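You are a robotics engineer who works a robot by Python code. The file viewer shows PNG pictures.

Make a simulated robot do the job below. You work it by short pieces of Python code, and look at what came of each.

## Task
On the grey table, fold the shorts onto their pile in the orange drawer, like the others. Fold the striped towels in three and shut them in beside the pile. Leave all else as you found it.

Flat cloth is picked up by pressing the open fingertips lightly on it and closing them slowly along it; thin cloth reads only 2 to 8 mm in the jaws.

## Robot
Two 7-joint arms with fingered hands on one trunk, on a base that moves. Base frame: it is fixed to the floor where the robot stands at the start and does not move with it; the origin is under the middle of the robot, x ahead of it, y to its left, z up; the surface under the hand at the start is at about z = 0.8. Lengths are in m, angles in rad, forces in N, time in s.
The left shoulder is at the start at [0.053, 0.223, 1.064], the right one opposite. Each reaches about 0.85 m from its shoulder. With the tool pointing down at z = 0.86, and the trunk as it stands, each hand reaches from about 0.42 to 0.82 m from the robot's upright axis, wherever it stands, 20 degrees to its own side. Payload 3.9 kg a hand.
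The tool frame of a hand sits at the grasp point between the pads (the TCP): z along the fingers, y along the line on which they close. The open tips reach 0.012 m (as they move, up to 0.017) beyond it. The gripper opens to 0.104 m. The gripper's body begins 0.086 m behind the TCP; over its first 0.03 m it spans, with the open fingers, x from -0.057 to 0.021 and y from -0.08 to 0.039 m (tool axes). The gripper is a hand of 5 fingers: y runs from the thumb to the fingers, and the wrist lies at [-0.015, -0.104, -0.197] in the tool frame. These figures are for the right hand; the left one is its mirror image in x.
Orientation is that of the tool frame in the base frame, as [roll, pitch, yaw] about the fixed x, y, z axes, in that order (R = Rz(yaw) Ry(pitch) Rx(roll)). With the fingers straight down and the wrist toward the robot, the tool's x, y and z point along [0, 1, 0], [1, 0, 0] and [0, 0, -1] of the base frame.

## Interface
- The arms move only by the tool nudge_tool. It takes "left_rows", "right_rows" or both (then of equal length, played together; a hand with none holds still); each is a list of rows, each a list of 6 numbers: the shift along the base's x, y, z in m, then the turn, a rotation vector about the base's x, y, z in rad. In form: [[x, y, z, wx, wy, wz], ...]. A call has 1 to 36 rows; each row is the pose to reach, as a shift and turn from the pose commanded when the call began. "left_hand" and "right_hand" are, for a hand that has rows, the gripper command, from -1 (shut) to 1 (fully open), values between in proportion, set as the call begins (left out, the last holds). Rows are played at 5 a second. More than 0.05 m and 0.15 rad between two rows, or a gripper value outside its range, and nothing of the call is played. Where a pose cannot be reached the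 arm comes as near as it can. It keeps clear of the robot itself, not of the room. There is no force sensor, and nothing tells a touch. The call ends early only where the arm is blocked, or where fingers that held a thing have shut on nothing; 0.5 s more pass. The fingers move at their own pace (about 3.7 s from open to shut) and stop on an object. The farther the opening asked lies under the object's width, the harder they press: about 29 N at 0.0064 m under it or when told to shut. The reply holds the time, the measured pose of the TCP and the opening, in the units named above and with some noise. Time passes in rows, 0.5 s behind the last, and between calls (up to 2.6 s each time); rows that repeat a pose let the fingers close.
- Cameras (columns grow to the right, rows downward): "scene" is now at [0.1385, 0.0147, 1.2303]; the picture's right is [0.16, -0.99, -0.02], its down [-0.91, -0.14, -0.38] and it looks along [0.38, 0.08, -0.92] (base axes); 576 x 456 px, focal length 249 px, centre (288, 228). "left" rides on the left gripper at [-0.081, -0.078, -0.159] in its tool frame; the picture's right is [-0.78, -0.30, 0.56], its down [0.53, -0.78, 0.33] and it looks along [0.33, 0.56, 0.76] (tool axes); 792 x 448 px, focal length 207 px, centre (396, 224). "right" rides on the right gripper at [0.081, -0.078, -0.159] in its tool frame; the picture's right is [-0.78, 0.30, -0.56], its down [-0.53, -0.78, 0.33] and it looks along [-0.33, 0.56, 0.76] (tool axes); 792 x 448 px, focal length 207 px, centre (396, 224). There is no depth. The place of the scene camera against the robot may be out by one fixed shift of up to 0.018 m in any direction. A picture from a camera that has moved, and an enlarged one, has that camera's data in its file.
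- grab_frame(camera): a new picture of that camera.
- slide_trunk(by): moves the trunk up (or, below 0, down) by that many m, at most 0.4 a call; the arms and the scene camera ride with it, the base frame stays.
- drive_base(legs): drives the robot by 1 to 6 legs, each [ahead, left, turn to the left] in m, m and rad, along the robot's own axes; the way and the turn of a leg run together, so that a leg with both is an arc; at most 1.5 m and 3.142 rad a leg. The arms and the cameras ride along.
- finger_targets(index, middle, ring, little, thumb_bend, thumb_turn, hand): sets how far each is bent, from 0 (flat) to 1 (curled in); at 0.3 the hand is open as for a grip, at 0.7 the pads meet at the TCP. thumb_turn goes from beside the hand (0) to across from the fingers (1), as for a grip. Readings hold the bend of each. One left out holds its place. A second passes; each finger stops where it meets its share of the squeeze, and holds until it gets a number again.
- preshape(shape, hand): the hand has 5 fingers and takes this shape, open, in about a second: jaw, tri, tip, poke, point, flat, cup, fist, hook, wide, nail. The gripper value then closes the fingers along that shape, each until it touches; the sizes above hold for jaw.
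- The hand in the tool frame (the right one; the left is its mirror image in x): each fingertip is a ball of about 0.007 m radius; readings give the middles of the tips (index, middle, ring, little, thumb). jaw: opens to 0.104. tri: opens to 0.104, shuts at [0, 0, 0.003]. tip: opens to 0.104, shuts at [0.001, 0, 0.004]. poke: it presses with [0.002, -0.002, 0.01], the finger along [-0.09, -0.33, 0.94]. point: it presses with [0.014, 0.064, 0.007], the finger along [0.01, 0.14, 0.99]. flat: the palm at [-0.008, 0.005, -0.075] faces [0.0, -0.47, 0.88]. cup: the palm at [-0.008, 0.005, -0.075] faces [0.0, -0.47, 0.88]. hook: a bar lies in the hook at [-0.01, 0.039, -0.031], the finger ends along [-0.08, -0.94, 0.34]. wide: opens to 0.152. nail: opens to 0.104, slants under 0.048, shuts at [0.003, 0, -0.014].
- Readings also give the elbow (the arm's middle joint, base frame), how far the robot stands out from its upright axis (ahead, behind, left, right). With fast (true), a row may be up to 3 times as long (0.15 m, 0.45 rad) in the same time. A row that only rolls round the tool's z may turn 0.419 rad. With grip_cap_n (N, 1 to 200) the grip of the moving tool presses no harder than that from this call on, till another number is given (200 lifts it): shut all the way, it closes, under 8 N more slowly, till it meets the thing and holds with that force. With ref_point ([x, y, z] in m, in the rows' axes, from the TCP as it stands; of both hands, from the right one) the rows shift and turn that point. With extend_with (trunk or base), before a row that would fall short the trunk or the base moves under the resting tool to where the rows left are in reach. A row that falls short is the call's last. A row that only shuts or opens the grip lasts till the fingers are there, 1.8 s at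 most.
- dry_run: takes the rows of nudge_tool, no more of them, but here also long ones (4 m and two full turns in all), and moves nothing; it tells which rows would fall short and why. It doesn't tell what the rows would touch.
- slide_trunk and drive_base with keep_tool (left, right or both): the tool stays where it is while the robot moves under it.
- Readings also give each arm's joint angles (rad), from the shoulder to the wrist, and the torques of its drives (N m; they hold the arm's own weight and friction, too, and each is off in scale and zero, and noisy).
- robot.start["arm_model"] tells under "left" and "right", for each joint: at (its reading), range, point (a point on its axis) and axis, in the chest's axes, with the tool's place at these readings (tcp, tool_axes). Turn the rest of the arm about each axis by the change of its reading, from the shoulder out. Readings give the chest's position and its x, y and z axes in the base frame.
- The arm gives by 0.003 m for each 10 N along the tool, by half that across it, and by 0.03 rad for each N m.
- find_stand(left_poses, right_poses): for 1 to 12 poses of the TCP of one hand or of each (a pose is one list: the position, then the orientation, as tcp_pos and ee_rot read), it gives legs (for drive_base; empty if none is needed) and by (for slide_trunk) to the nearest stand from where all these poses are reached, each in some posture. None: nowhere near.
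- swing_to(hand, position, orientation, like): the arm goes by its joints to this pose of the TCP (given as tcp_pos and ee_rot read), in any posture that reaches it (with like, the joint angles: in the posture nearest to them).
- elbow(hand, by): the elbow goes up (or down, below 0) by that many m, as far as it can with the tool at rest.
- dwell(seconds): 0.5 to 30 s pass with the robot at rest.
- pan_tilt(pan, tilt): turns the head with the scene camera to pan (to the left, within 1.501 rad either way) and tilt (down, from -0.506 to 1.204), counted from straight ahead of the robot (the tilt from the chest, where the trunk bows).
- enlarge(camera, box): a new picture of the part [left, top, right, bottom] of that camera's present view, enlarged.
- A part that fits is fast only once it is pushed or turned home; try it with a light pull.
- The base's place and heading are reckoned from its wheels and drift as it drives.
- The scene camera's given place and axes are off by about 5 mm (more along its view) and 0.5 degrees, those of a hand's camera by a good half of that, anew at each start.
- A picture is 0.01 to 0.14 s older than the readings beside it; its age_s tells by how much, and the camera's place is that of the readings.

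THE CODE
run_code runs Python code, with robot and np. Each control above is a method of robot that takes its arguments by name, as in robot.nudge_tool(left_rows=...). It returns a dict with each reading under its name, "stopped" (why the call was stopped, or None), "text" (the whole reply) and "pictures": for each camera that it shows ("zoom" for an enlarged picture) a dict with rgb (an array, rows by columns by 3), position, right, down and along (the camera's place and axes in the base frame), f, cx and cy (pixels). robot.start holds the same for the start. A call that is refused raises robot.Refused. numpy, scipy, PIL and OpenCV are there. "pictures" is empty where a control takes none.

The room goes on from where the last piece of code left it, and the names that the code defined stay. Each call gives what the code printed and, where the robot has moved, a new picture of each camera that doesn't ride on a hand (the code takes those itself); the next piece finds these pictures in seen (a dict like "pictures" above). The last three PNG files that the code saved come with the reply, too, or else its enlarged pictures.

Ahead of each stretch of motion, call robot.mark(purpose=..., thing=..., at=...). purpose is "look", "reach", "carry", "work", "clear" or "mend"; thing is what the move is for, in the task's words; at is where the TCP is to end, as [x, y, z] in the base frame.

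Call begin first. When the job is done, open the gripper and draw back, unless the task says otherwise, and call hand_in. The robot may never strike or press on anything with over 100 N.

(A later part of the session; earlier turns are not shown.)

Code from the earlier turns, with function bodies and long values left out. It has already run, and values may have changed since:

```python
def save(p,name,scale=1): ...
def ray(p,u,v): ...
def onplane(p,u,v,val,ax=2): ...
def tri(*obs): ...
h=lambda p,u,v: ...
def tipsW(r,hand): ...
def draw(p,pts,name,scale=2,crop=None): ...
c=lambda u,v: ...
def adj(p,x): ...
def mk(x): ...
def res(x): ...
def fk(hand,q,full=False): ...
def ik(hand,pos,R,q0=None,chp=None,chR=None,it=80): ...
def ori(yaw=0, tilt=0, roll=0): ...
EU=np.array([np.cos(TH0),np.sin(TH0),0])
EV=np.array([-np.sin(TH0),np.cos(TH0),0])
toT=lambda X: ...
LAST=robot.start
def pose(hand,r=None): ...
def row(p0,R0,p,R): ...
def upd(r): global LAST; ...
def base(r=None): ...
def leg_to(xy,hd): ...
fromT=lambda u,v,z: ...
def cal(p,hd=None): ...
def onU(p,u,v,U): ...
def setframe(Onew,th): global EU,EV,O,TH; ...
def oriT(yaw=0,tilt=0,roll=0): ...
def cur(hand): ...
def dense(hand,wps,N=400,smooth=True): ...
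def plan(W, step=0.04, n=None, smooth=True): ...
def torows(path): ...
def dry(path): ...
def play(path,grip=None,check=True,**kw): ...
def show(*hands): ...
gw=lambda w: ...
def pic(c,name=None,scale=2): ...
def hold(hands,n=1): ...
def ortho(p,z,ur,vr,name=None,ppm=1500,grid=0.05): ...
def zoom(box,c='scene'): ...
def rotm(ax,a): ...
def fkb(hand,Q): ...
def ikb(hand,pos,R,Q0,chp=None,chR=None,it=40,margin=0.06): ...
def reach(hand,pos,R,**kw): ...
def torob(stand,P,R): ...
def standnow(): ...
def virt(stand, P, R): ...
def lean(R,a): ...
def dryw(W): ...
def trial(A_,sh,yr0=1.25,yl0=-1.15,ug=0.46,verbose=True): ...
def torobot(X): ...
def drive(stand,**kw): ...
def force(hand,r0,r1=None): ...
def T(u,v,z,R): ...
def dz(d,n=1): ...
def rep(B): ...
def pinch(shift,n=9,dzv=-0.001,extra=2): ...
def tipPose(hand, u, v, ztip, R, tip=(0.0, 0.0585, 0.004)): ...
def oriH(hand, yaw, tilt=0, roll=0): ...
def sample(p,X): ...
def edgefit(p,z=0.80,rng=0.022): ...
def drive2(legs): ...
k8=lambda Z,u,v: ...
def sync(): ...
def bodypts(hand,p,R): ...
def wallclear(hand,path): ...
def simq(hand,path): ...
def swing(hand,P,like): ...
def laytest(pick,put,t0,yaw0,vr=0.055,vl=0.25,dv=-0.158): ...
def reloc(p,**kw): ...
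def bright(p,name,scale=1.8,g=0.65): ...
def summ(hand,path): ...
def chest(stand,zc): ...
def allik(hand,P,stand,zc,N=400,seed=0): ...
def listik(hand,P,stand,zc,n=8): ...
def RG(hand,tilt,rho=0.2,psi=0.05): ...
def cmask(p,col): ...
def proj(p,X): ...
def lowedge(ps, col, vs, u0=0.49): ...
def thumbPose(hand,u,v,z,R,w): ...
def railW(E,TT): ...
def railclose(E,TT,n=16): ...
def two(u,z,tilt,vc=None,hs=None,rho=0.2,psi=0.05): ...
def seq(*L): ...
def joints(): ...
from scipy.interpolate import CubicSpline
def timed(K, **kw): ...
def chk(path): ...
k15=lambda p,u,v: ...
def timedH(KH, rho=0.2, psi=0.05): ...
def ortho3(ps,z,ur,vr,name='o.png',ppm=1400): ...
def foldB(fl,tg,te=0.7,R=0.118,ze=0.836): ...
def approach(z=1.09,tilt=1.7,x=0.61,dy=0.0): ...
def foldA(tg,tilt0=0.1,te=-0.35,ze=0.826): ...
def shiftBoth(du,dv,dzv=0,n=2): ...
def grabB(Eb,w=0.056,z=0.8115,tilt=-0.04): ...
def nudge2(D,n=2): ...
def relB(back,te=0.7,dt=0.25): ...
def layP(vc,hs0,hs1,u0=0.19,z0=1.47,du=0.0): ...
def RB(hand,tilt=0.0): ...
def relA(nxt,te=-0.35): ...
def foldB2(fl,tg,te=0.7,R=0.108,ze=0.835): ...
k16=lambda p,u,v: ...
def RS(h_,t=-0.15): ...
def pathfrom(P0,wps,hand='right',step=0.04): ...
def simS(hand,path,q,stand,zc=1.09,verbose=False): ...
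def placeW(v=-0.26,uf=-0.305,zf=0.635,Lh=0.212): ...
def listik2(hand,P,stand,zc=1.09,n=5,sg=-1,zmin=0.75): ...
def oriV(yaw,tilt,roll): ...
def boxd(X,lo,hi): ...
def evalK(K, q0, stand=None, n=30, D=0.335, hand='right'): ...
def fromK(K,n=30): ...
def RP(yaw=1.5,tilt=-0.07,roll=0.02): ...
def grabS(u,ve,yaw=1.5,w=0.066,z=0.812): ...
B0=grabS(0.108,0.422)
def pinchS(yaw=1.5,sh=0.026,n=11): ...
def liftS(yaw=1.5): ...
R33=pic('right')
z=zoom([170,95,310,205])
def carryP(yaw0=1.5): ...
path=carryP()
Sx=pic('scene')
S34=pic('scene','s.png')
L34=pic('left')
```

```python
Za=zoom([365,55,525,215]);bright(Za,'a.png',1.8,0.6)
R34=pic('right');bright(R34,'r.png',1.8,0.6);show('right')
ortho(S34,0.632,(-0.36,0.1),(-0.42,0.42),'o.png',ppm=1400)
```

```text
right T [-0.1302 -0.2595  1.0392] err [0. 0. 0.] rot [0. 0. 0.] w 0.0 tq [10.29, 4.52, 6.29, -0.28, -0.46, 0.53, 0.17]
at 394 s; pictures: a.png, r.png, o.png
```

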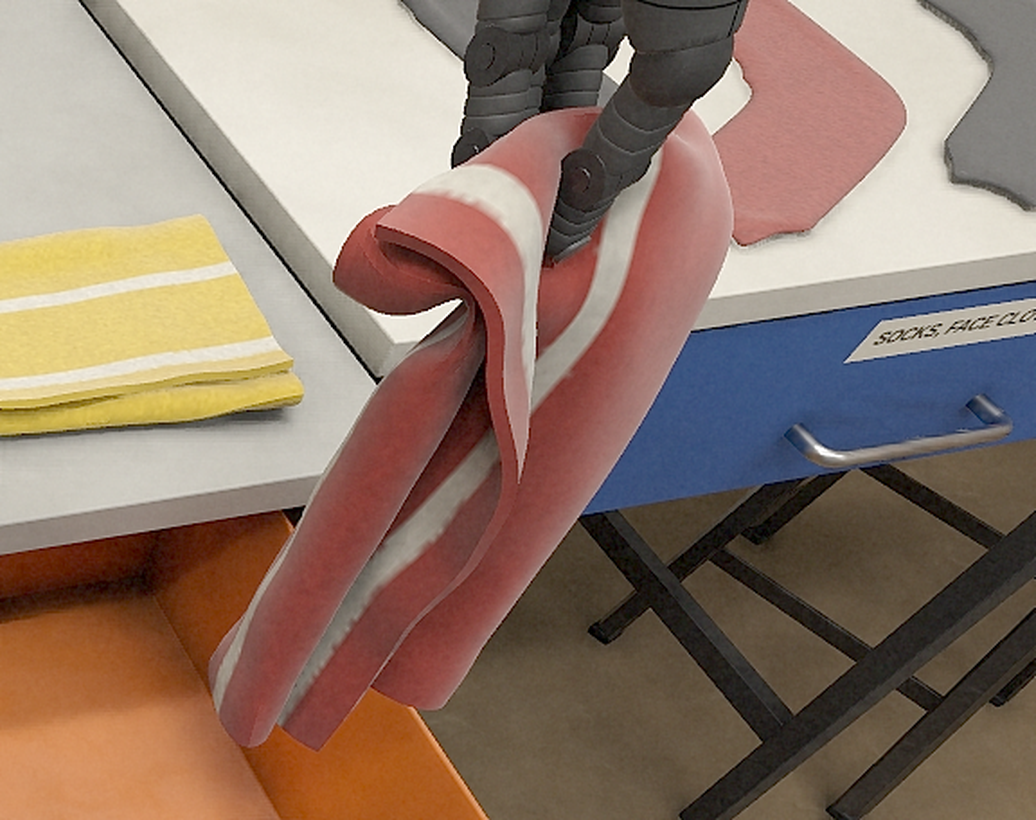

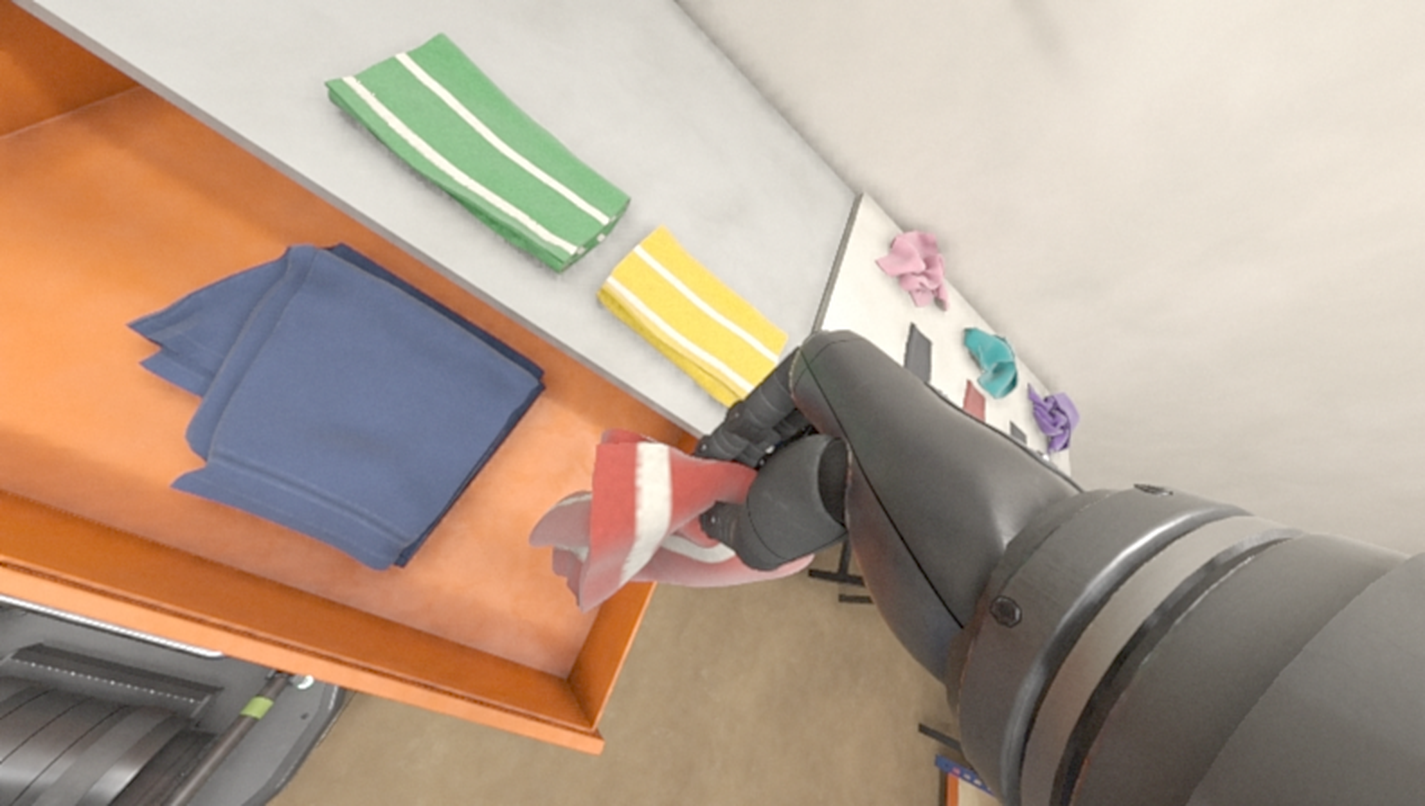

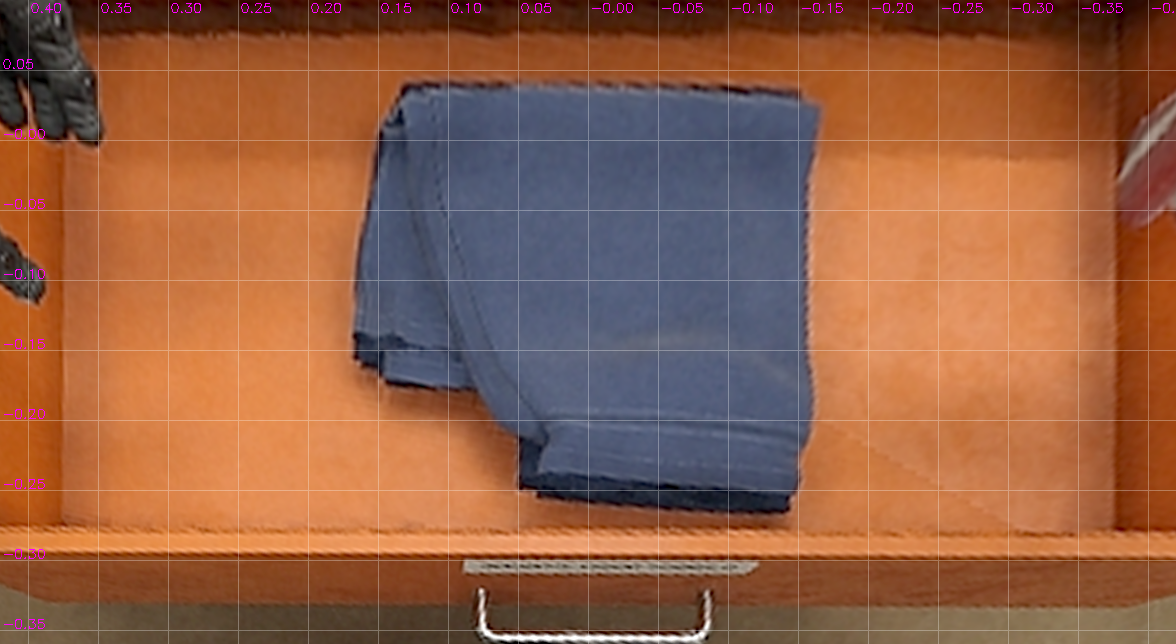

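```python
X,e=tri(k8(Za,250,742),k8(R34,531,545));print(toT(X).round(3),e)
X,e=tri(k8(Za,318,750),k8(R34,553,568));print(toT(X).round(3),e)
def placeP(v=-0.255,zf=0.63,Lh=0.195,uf=-0.285,ue=-0.088):
    p0=toT(cur('right')[0])
    K=[(0,*p0,-0.1),(0.9,-0.215,v,0.96,-0.15),(1.9,uf,v,zf+Lh+0.02,-0.2),(2.4,uf+0.03,v,zf+Lh-0.008,-0.27),(3.1,uf+0.10,v,zf+0.82*Lh,-0.35),(3.9,ue-0.035,v,zf+0.5*Lh,-0.3),(5.0,ue,v,zf+0.024,-0.15)]
    K=np.array(K);cs=CubicSpline(K[:,0],K[:,1:],bc_type='clamped')
    return {'right':[T(*cs(t)[:3],RP(0,cs(t)[3])) for t in np.arange(1,26)/5]}
path=placeP();chk(path);print(wallclear('right',path['right']));print(np.array([toT(a[0])[[0,2]] for a in path['right']]).round(3).tolist())
```

```text
[-0.192 -0.223  0.852] [0.0008, 0.0008]
[-0.201 -0.248  0.852] [0.0015, 0.0015]
right 25 step 0.037 rot 0.036 ('err 0.0019', 'qmin', array([ 0.73,  1.03, -0.96,  1.63,  0.82, -1.79,  0.62]), 'qmax', array([ 1.35,  1.86, -0.56,  2.49,  1.46, -0.92,  0.9 ]), 'elbow zmin 0.940', 'wrist zmin 0.864', 'qend', array([ 0.73,  1.03, -0.96,  1.63,  0.82, -0.92,  0.65]))
every row is in reach
{'wrist': np.float64(0.158), 'cam': np.float64(0.194), 'thumb': np.float64(0.068), 'thumbbase': np.float64(0.121), 'heel': np.float64(0.161)}
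[[-0.136, 1.034], [-0.153, 1.019], [-0.176, 0.998], [-0.202, 0.973], [-0.227, 0.947], [-0.25, 0.921], [-0.268, 0.896], [-0.28, 0.873], [-0.286, 0.853], [-0.282, 0.838], [-0.271, 0.826], [-0.255, 0.817], [-0.236, 0.81], [-0.215, 0.803], [-0.195, 0.795], [-0.176, 0.784], [-0.158, 0.771], [-0.143, 0.755], [-0.129, 0.737], [-0.117, 0.718], [-0.107, 0.699], [-0.099, 0.682], [-0.093, 0.667], [-0.089, 0.658], [-0.088, 0.654]]
at 394 s; pictures: scene
```

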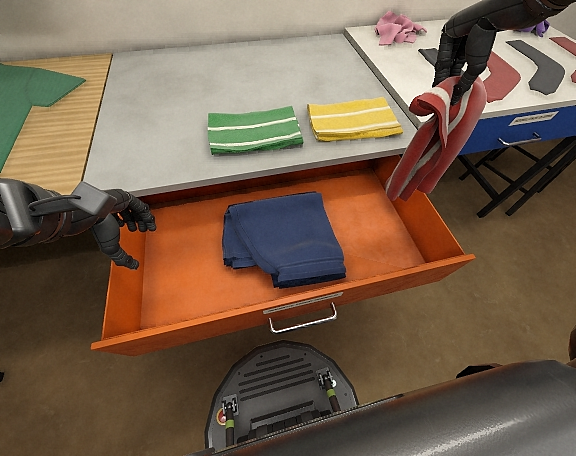

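```python
def timed1(K,yaw=0):
    K=np.array(K,float);cs=CubicSpline(K[:,0],K[:,1:],bc_type='clamped');n=int(round(K[-1,0]*5))
    return {'right':[T(*cs(t)[:3],RP(yaw,cs(t)[3])) for t in np.arange(1,n+1)/5]}
p0=toT(cur('right')[0]);v=-0.255
path=timed1([(0,*p0,-0.1),(1.0,-0.205,v,0.955,-0.1),(2.0,-0.243,v,0.845,-0.12),(2.6,-0.222,v,0.806,-0.2),(3.8,-0.16,v,0.755,-0.3)]);chk(path)
r=play(path);show('right');joints()
Za=zoom([320,130,480,290]);bright(Za,'a.png',1.8,0.6);R35=pic('right');bright(R35,'r.png',1.6,0.6)
z=zoom([520,0,792,200],'left');bright(z,'l.png',1.3,0.6)
```

```text
right 19 step 0.031 rot 0.029 ('err 0.0000', 'qmin', array([ 0.77,  1.17, -0.91,  1.96,  1.07, -1.79,  0.62]), 'qmax', array([ 1.35,  1.76, -0.56,  2.43,  1.41, -0.97,  0.92]), 'elbow zmin 1.002', 'wrist zmin 0.974', 'qend', array([ 0.82,  1.25, -0.91,  1.96,  1.07, -1.21,  0.69]))
every row is in reach
right T [-0.1596 -0.2543  0.7554] err [0.0005 0.0006 0.0004] rot [-0.005 -0.005  0.001] w 0.0 tq [9.01, 9.11, 6.39, 1.61, -0.36, 0.37, 0.07]
left [2.077, 1.075, -1.943, 2.407, 1.23, -1.119, 1.278] elbow [-0.38   0.596  1.144]
right [0.848, 1.267, -0.951, 1.97, 1.07, -1.192, 0.703] elbow [-0.455 -0.437  1.009]
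at 398 s; pictures: scene, a.png, r.png, l.png
```

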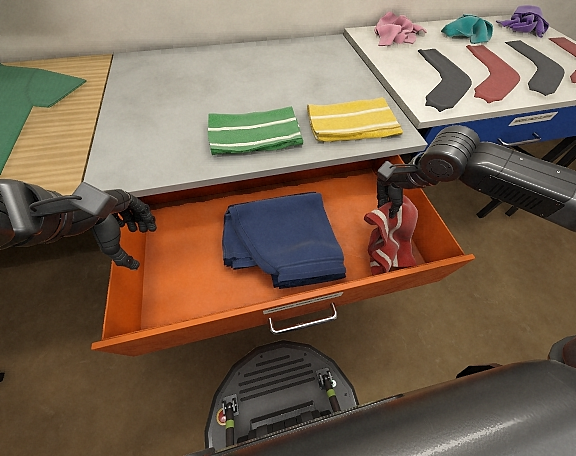

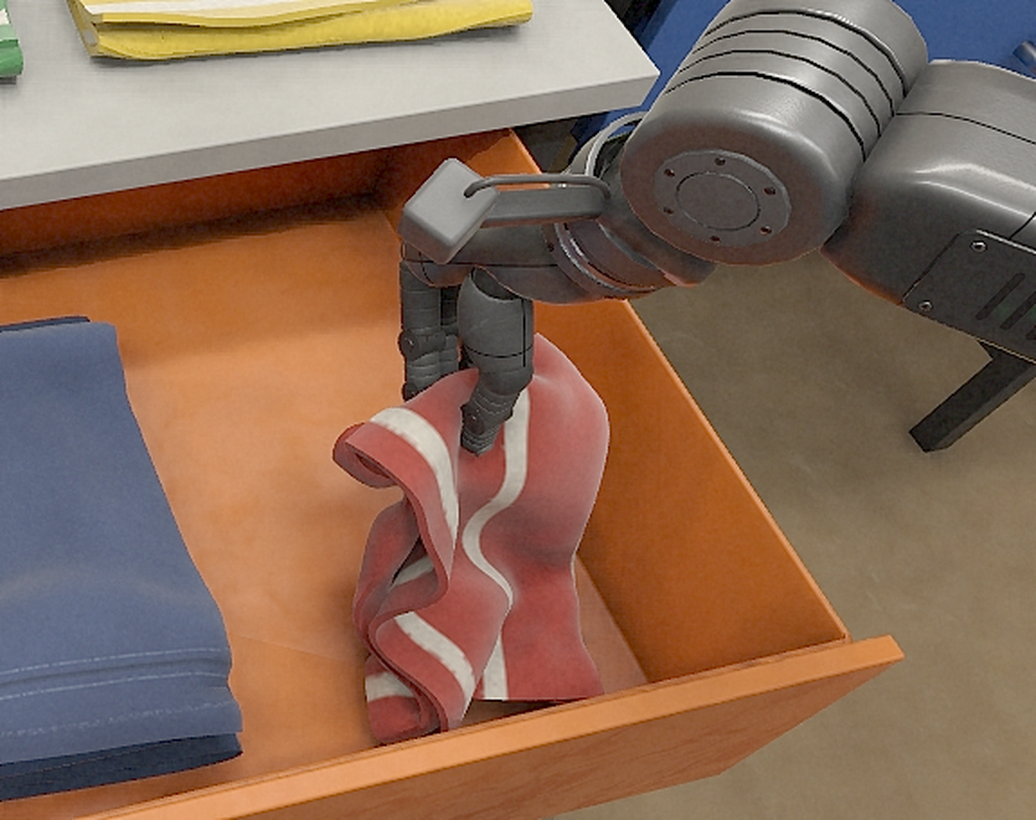

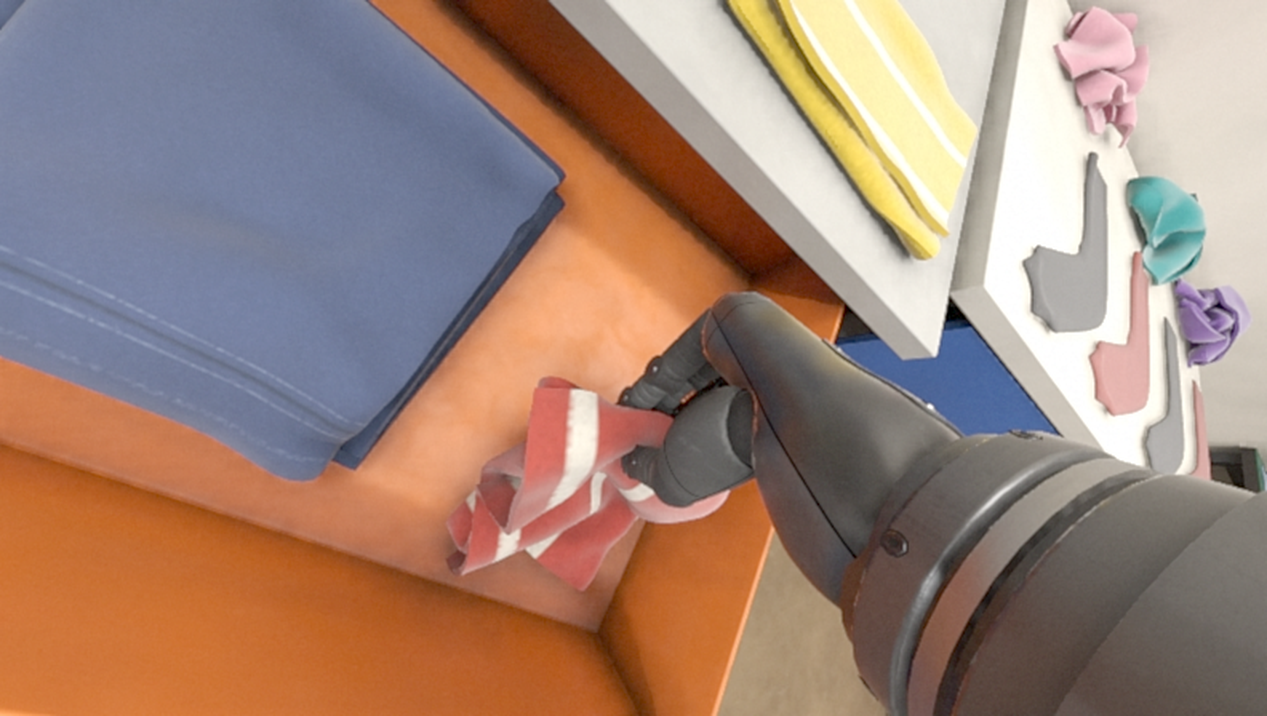

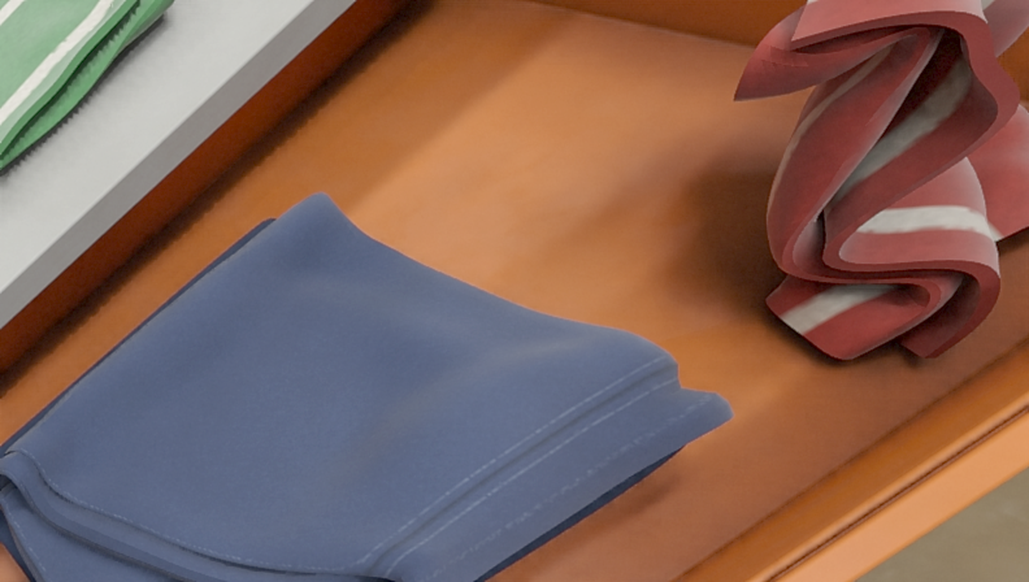

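```python
p0=toT(cur('right')[0])
path=timed1([(0,*p0,-0.3),(0.9,-0.135,v,0.792,-0.25),(1.8,-0.095,v,0.785,-0.15)]);chk(path)
r=play(path);show('right')
Za=zoom([310,120,470,280]);bright(Za,'a.png',1.8,0.6);R35=pic('right');bright(R35,'r.png',1.6,0.6)
z=zoom([520,0,792,200],'left');bright(z,'l.png',1.3,0.6)
```

```text
right 9 step 0.013 rot 0.029 ('err 0.0000', 'qmin', array([ 0.86,  1.18, -0.95,  1.86,  1.01, -1.25,  0.66]), 'qmax', array([ 0.94,  1.26, -0.91,  1.96,  1.11, -1.17,  0.7 ]), 'elbow zmin 0.997', 'wrist zmin 0.978', 'qend', array([ 0.93,  1.18, -0.91,  1.86,  1.01, -1.17,  0.66]))
every row is in reach
right T [-0.095  -0.2541  0.7847] err [ 0.0001  0.0009 -0.0003] rot [-0.004 -0.001  0.002] w 0.0 tq [10.75, 8.26, 7.46, 1.56, -0.43, 0.54, 0.07]
at 401 s; pictures: scene, a.png, r.png, l.png
```

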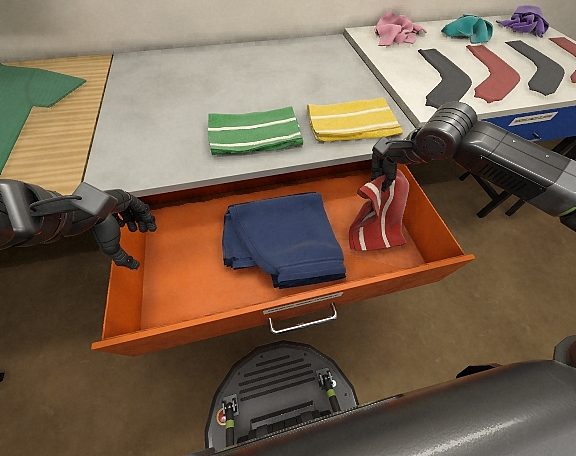

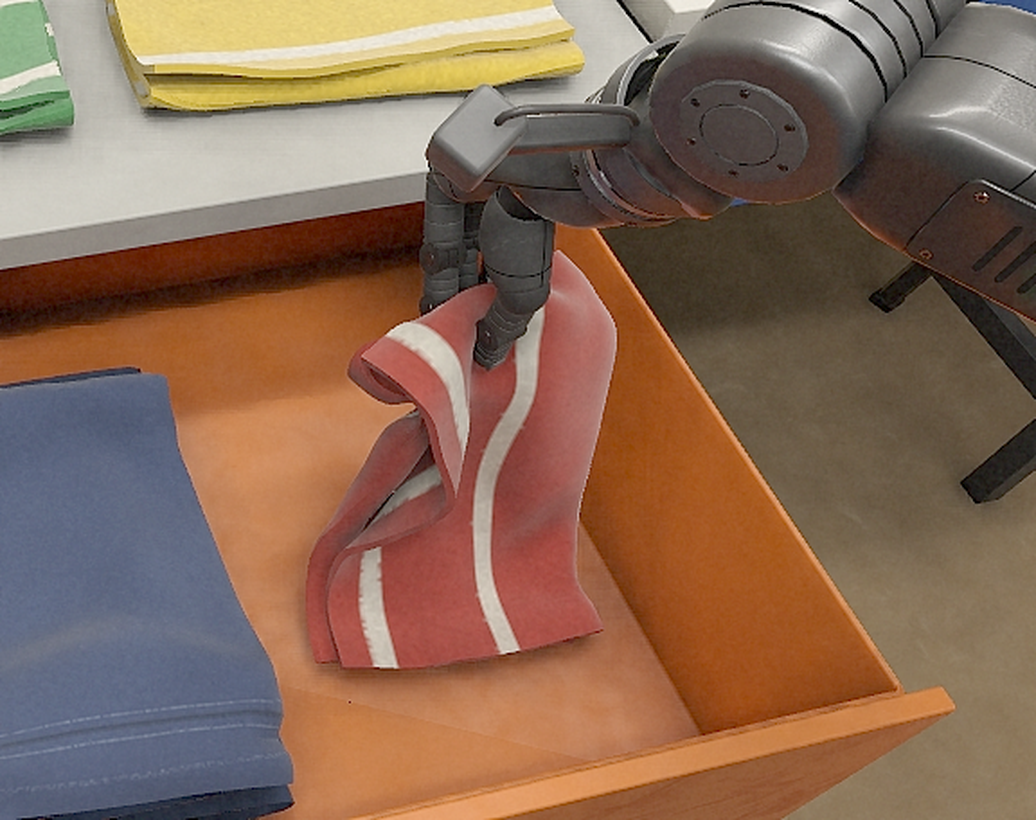

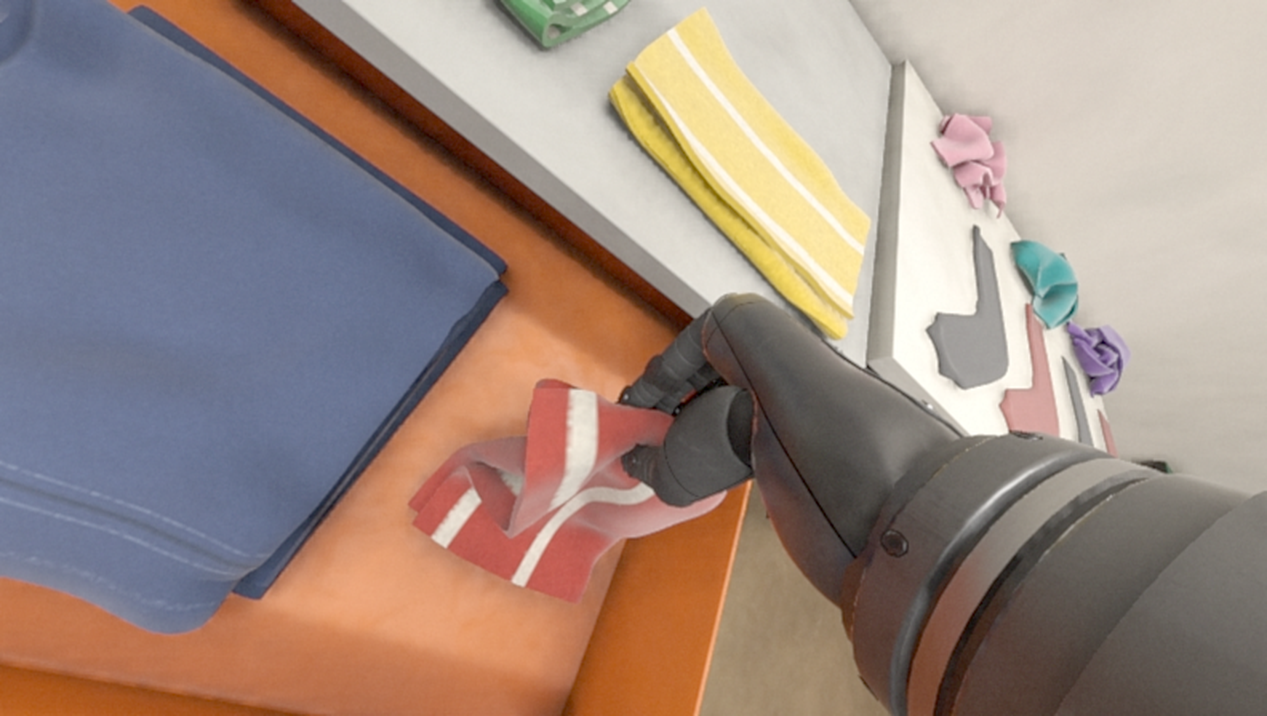

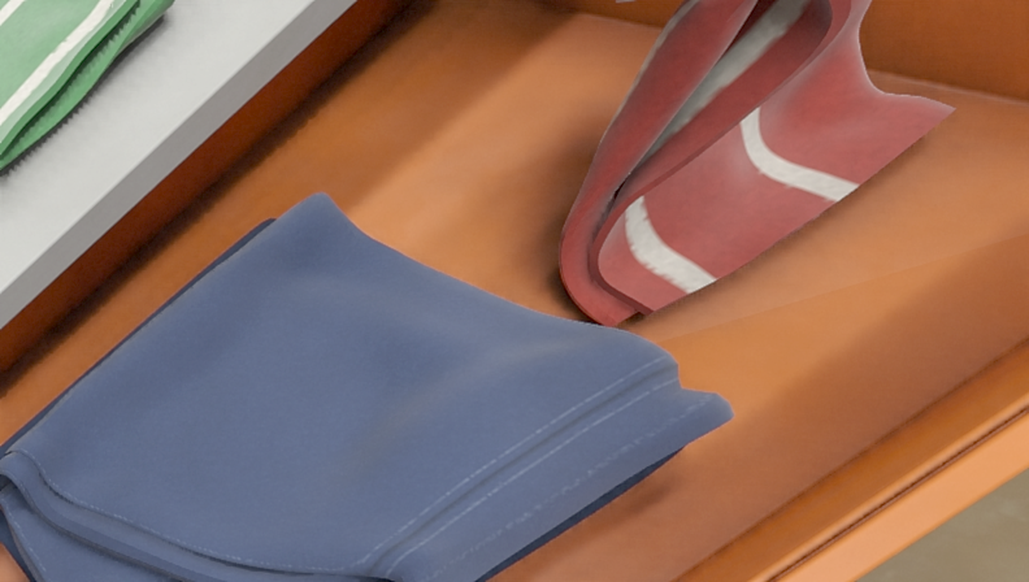

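```python
for o in ([k8(Za,342,668),k16(R35,414,527)],[k8(Za,602,630),k16(R35,578,603)],[k8(Za,314,660),k16(R35,410,506)]):
    X,e=tri(*o);print(toT(X).round(3),e)
# outline of the hand's back, from the left camera's earlier side view, as points in the tool frame
BACK=np.array([[-0.043,0.052,-0.012],[0,0.02,0.0],[0,0.04,-0.04],[0,0.05,-0.07],[0,0.039,-0.10],[0,0.02,-0.125],[0,-0.005,-0.15],[0,-0.04,-0.20]])
def edgeclear(path,w=0.0):
    m=9
    for p_,R_ in path:
        B=BACK.copy();B[1,1]+=w/2;B[2,1]+=w/3
        B=np.array([np.interp(np.arange(0,7.01,0.25),np.arange(8),B[:,i]) for i in range(3)]).T
        X=np.array([toT(p_+R_@b) for b in B]);m=min(m,boxd(X,[0,-1,0.776],[1,1,0.802]).min())
    return round(m,3)
p0=toT(cur('right')[0])
path=timed1([(0,*p0,-0.15),(0.8,-0.088,v,0.735,-0.08),(1.5,-0.062,v,0.688,0.05),(2.4,-0.028,v,0.654,0.15)]);chk(path);print(edgeclear(path['right']))
```

```text
[-0.202 -0.193  0.646] [0.0001, 0.0001]
[-0.213 -0.342  0.647] [0.0014, 0.0014]
[-0.191 -0.183  0.64 ] [0.0004, 0.0004]
right 12 step 0.017 rot 0.039 ('err 0.0000', 'qmin', array([ 0.68,  0.97, -0.95,  1.55,  0.49, -1.16,  0.66]), 'qmax', array([ 0.91,  1.17, -0.91,  1.86,  1.  , -0.64,  0.83]), 'elbow zmin 0.923', 'wrist zmin 0.833', 'qend', array([ 0.68,  0.97, -0.94,  1.55,  0.49, -0.64,  0.83]))
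every row is in reach
0.015
at 401 s; pictures: scene
```

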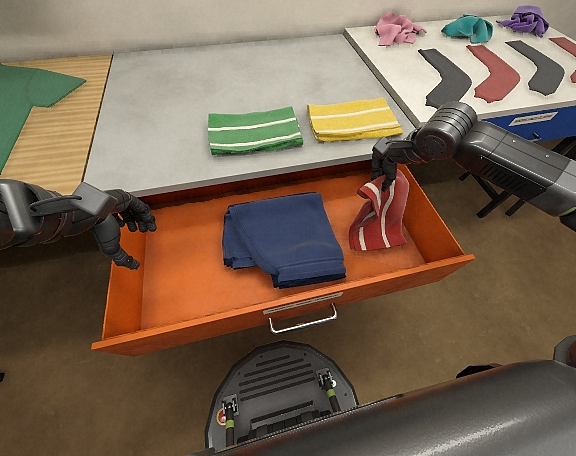

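```python
B0=LAST;r=play(path);show('right');joints()
Za=zoom([300,120,460,280]);bright(Za,'a.png',1.8,0.6);R35=pic('right');bright(R35,'r.png',1.6,0.6)
z=zoom([480,0,792,200],'left');bright(z,'l.png',1.3,0.6)
```

```text
right T [-0.0278 -0.2543  0.6568] err [0.0003 0.0007 0.0028] rot [-0.003  0.001  0.004] w 0.0 tq [8.41, 7.69, 4.86, 2.21, -0.17, 0.45, 0.09]
left [2.077, 1.075, -1.944, 2.407, 1.229, -1.117, 1.278] elbow [-0.38   0.596  1.144]
right [0.684, 0.979, -0.949, 1.56, 0.501, -0.635, 0.826] elbow [-0.425 -0.392  0.927]
at 403 s; pictures: scene, a.png, r.png, l.png
```

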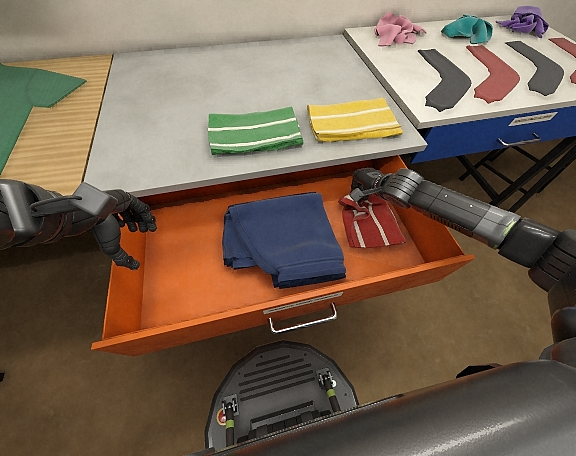

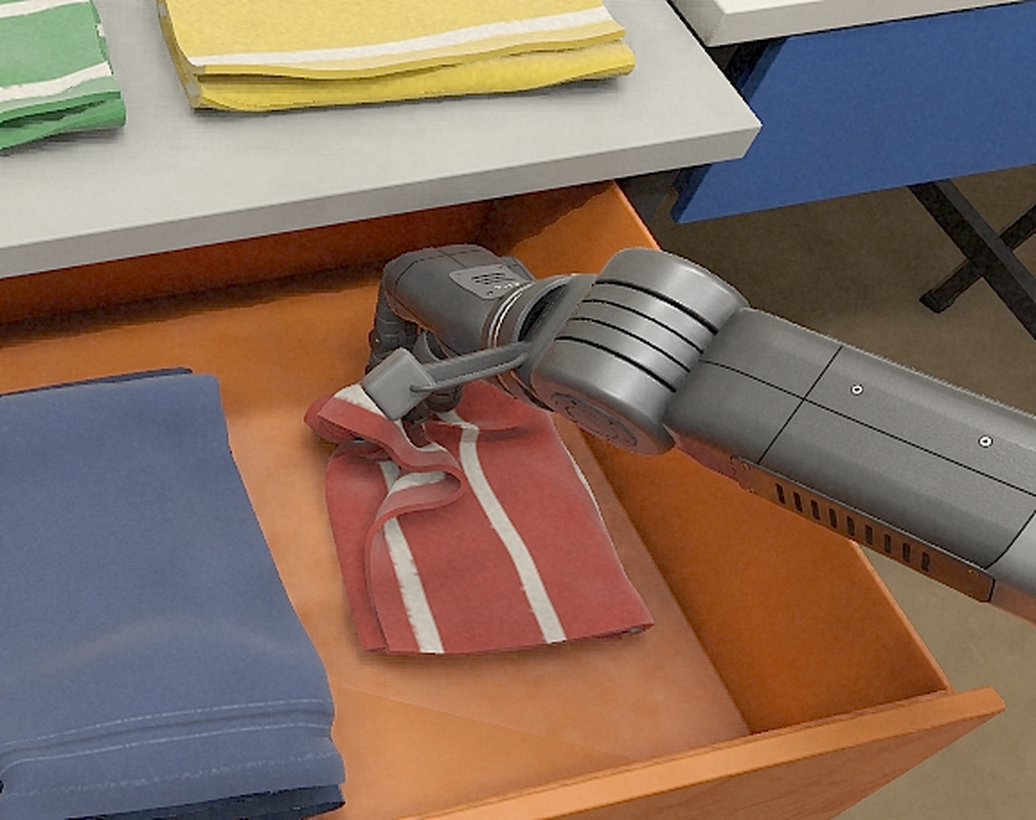

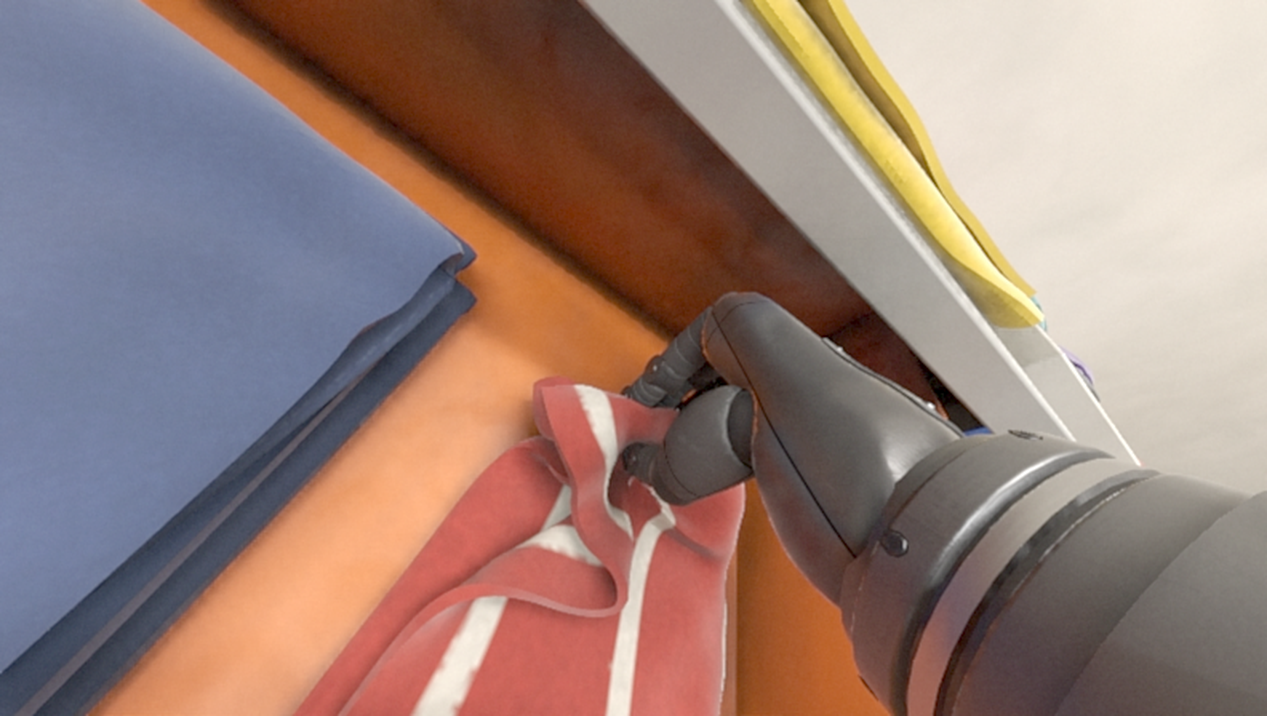

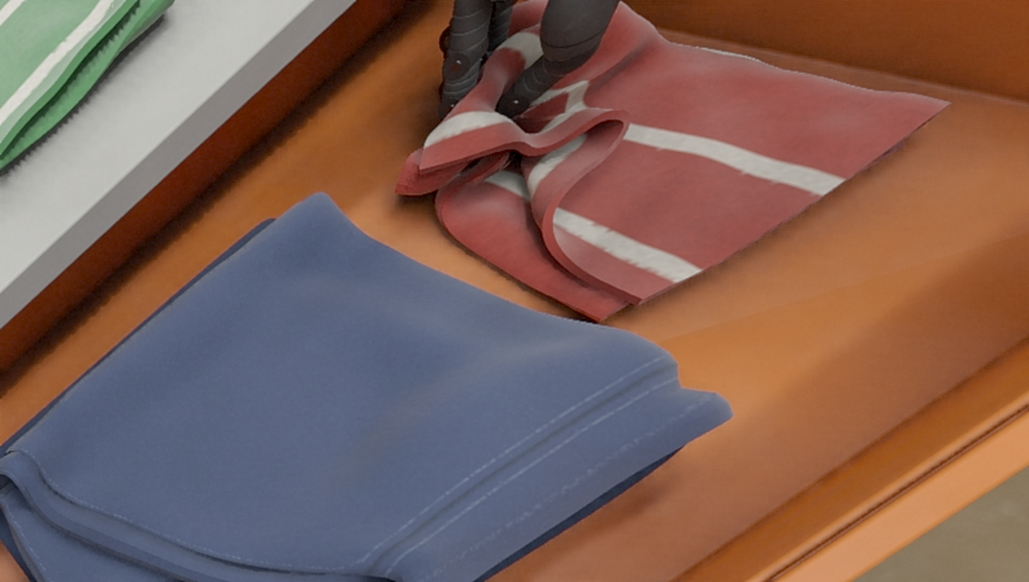

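```python
p0=toT(cur('right')[0])
path=timed1([(0,*p0,0.15),(0.6,-0.027,v,0.661,0.15),(1.4,-0.024,v,0.665,0.17),(2.4,-0.026,v,0.674,0.2)]);print(edgeclear(path['right'],0.06))
robot.mark(purpose='clear',thing='striped towel (red)',at=list(map(float,fromT(-0.026,v,0.674))))
r=play(path,{'right':gw(0.062)});show('right')
Za=zoom([300,120,460,280]);bright(Za,'a.png',1.8,0.6);R35=pic('right');bright(R35,'r.png',1.6,0.6)
z=zoom([480,0,792,200],'left');bright(z,'l.png',1.3,0.6)
```

```text
0.005
right T [-0.0261 -0.2547  0.6741] err [-0.0001  0.0003  0.0001] rot [-0.005  0.     0.004] w 0.0612 tq [10.23, 8.65, 6.64, 3.03, -0.51, 0.61, 0.1]
at 406 s; pictures: scene, a.png, r.png, l.png
```

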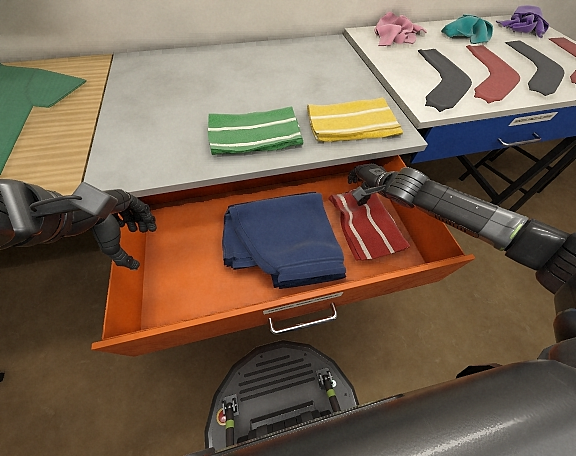

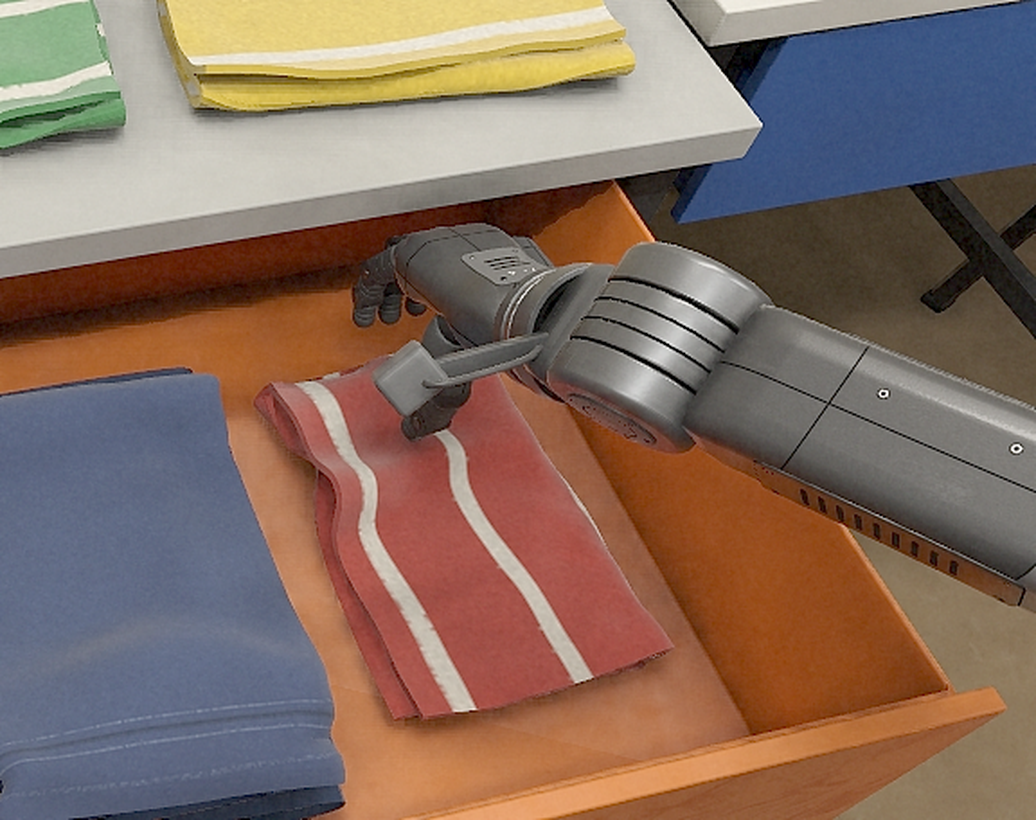

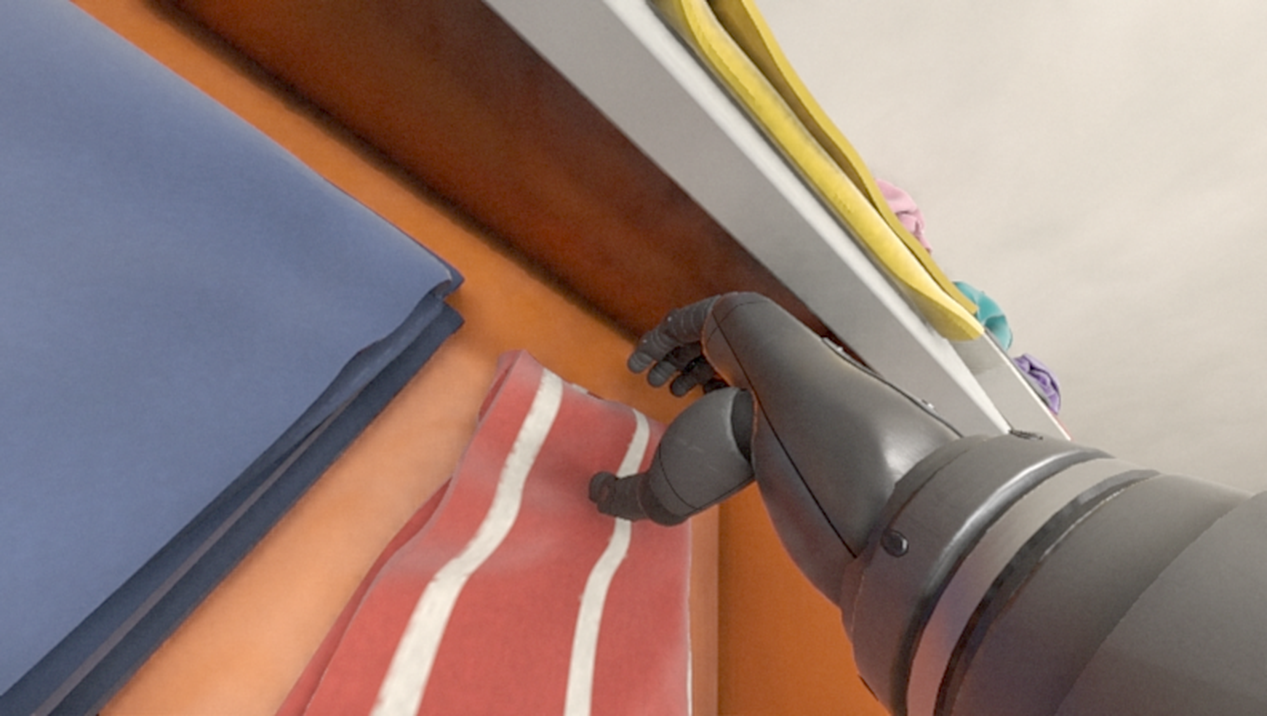

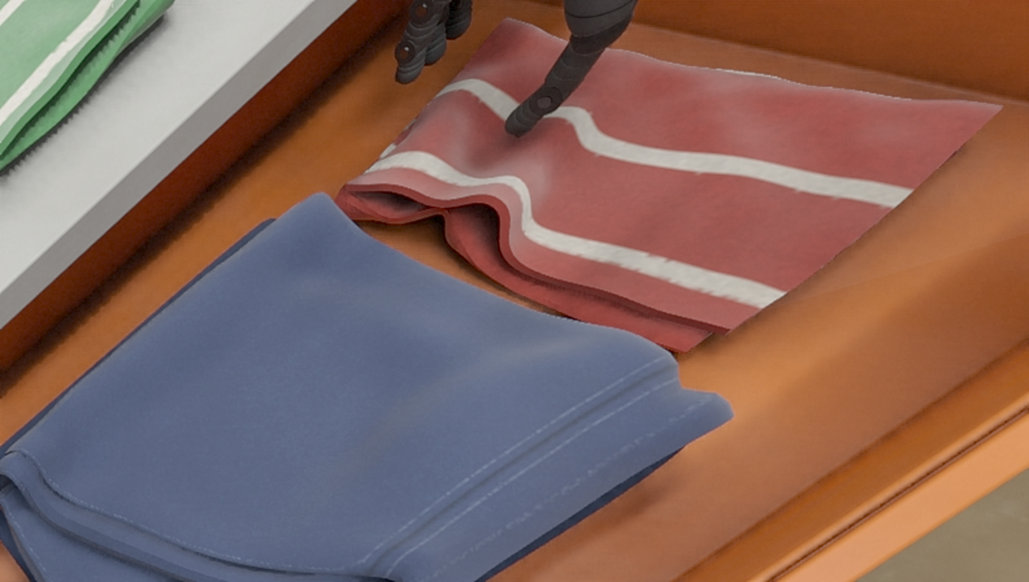

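```python
p0=toT(cur('right')[0])
path=timed1([(0,*p0,0.2),(0.5,-0.03,v,0.684,0.22),(1.1,-0.058,v,0.703,0.3),(1.7,-0.09,v,0.77,0.3),(2.6,-0.11,v+0.01,0.89,0.15)]);print(edgeclear(path['right'],0.06));chk(path)
r=play(path);show('right');joints()
Za=zoom([300,140,460,280]);bright(Za,'a.png',1.8,0.6);R35=pic('right')
z=zoom([480,0,792,200],'left');bright(z,'l.png',1.3,0.6)
ortho3([R35,Za],0.65,(-0.33,0.08),(-0.4,-0.08),ppm=1800)
```

```text
0.003
right 13 step 0.037 rot 0.044 ('err 0.0000', 'qmin', array([ 0.44,  1.  , -0.91,  1.62,  0.21, -1.1 ,  0.84]), 'qmax', array([ 0.8 ,  1.39, -0.65,  2.18,  0.91, -0.63,  1.14]), 'elbow zmin 0.929', 'wrist zmin 0.848', 'qend', array([ 0.8 ,  1.37, -0.65,  2.18,  0.91, -1.1 ,  0.84]))
every row is in reach
right T [-0.1094 -0.2445  0.8895] err [ 0.0007  0.0004 -0.0005] rot [-0.001 -0.003  0.003] w 0.0612 tq [7.36, 9.33, 6.93, 0.36, -0.68, 0.67, -0.01]
left [2.077, 1.075, -1.944, 2.407, 1.229, -1.119, 1.278] elbow [-0.38   0.596  1.144]
right [0.757, 1.374, -0.609, 2.185, 0.913, -1.093, 0.834] elbow [-0.481 -0.449  1.035]
at 410 s; pictures: scene, a.png, l.png, o.png
```

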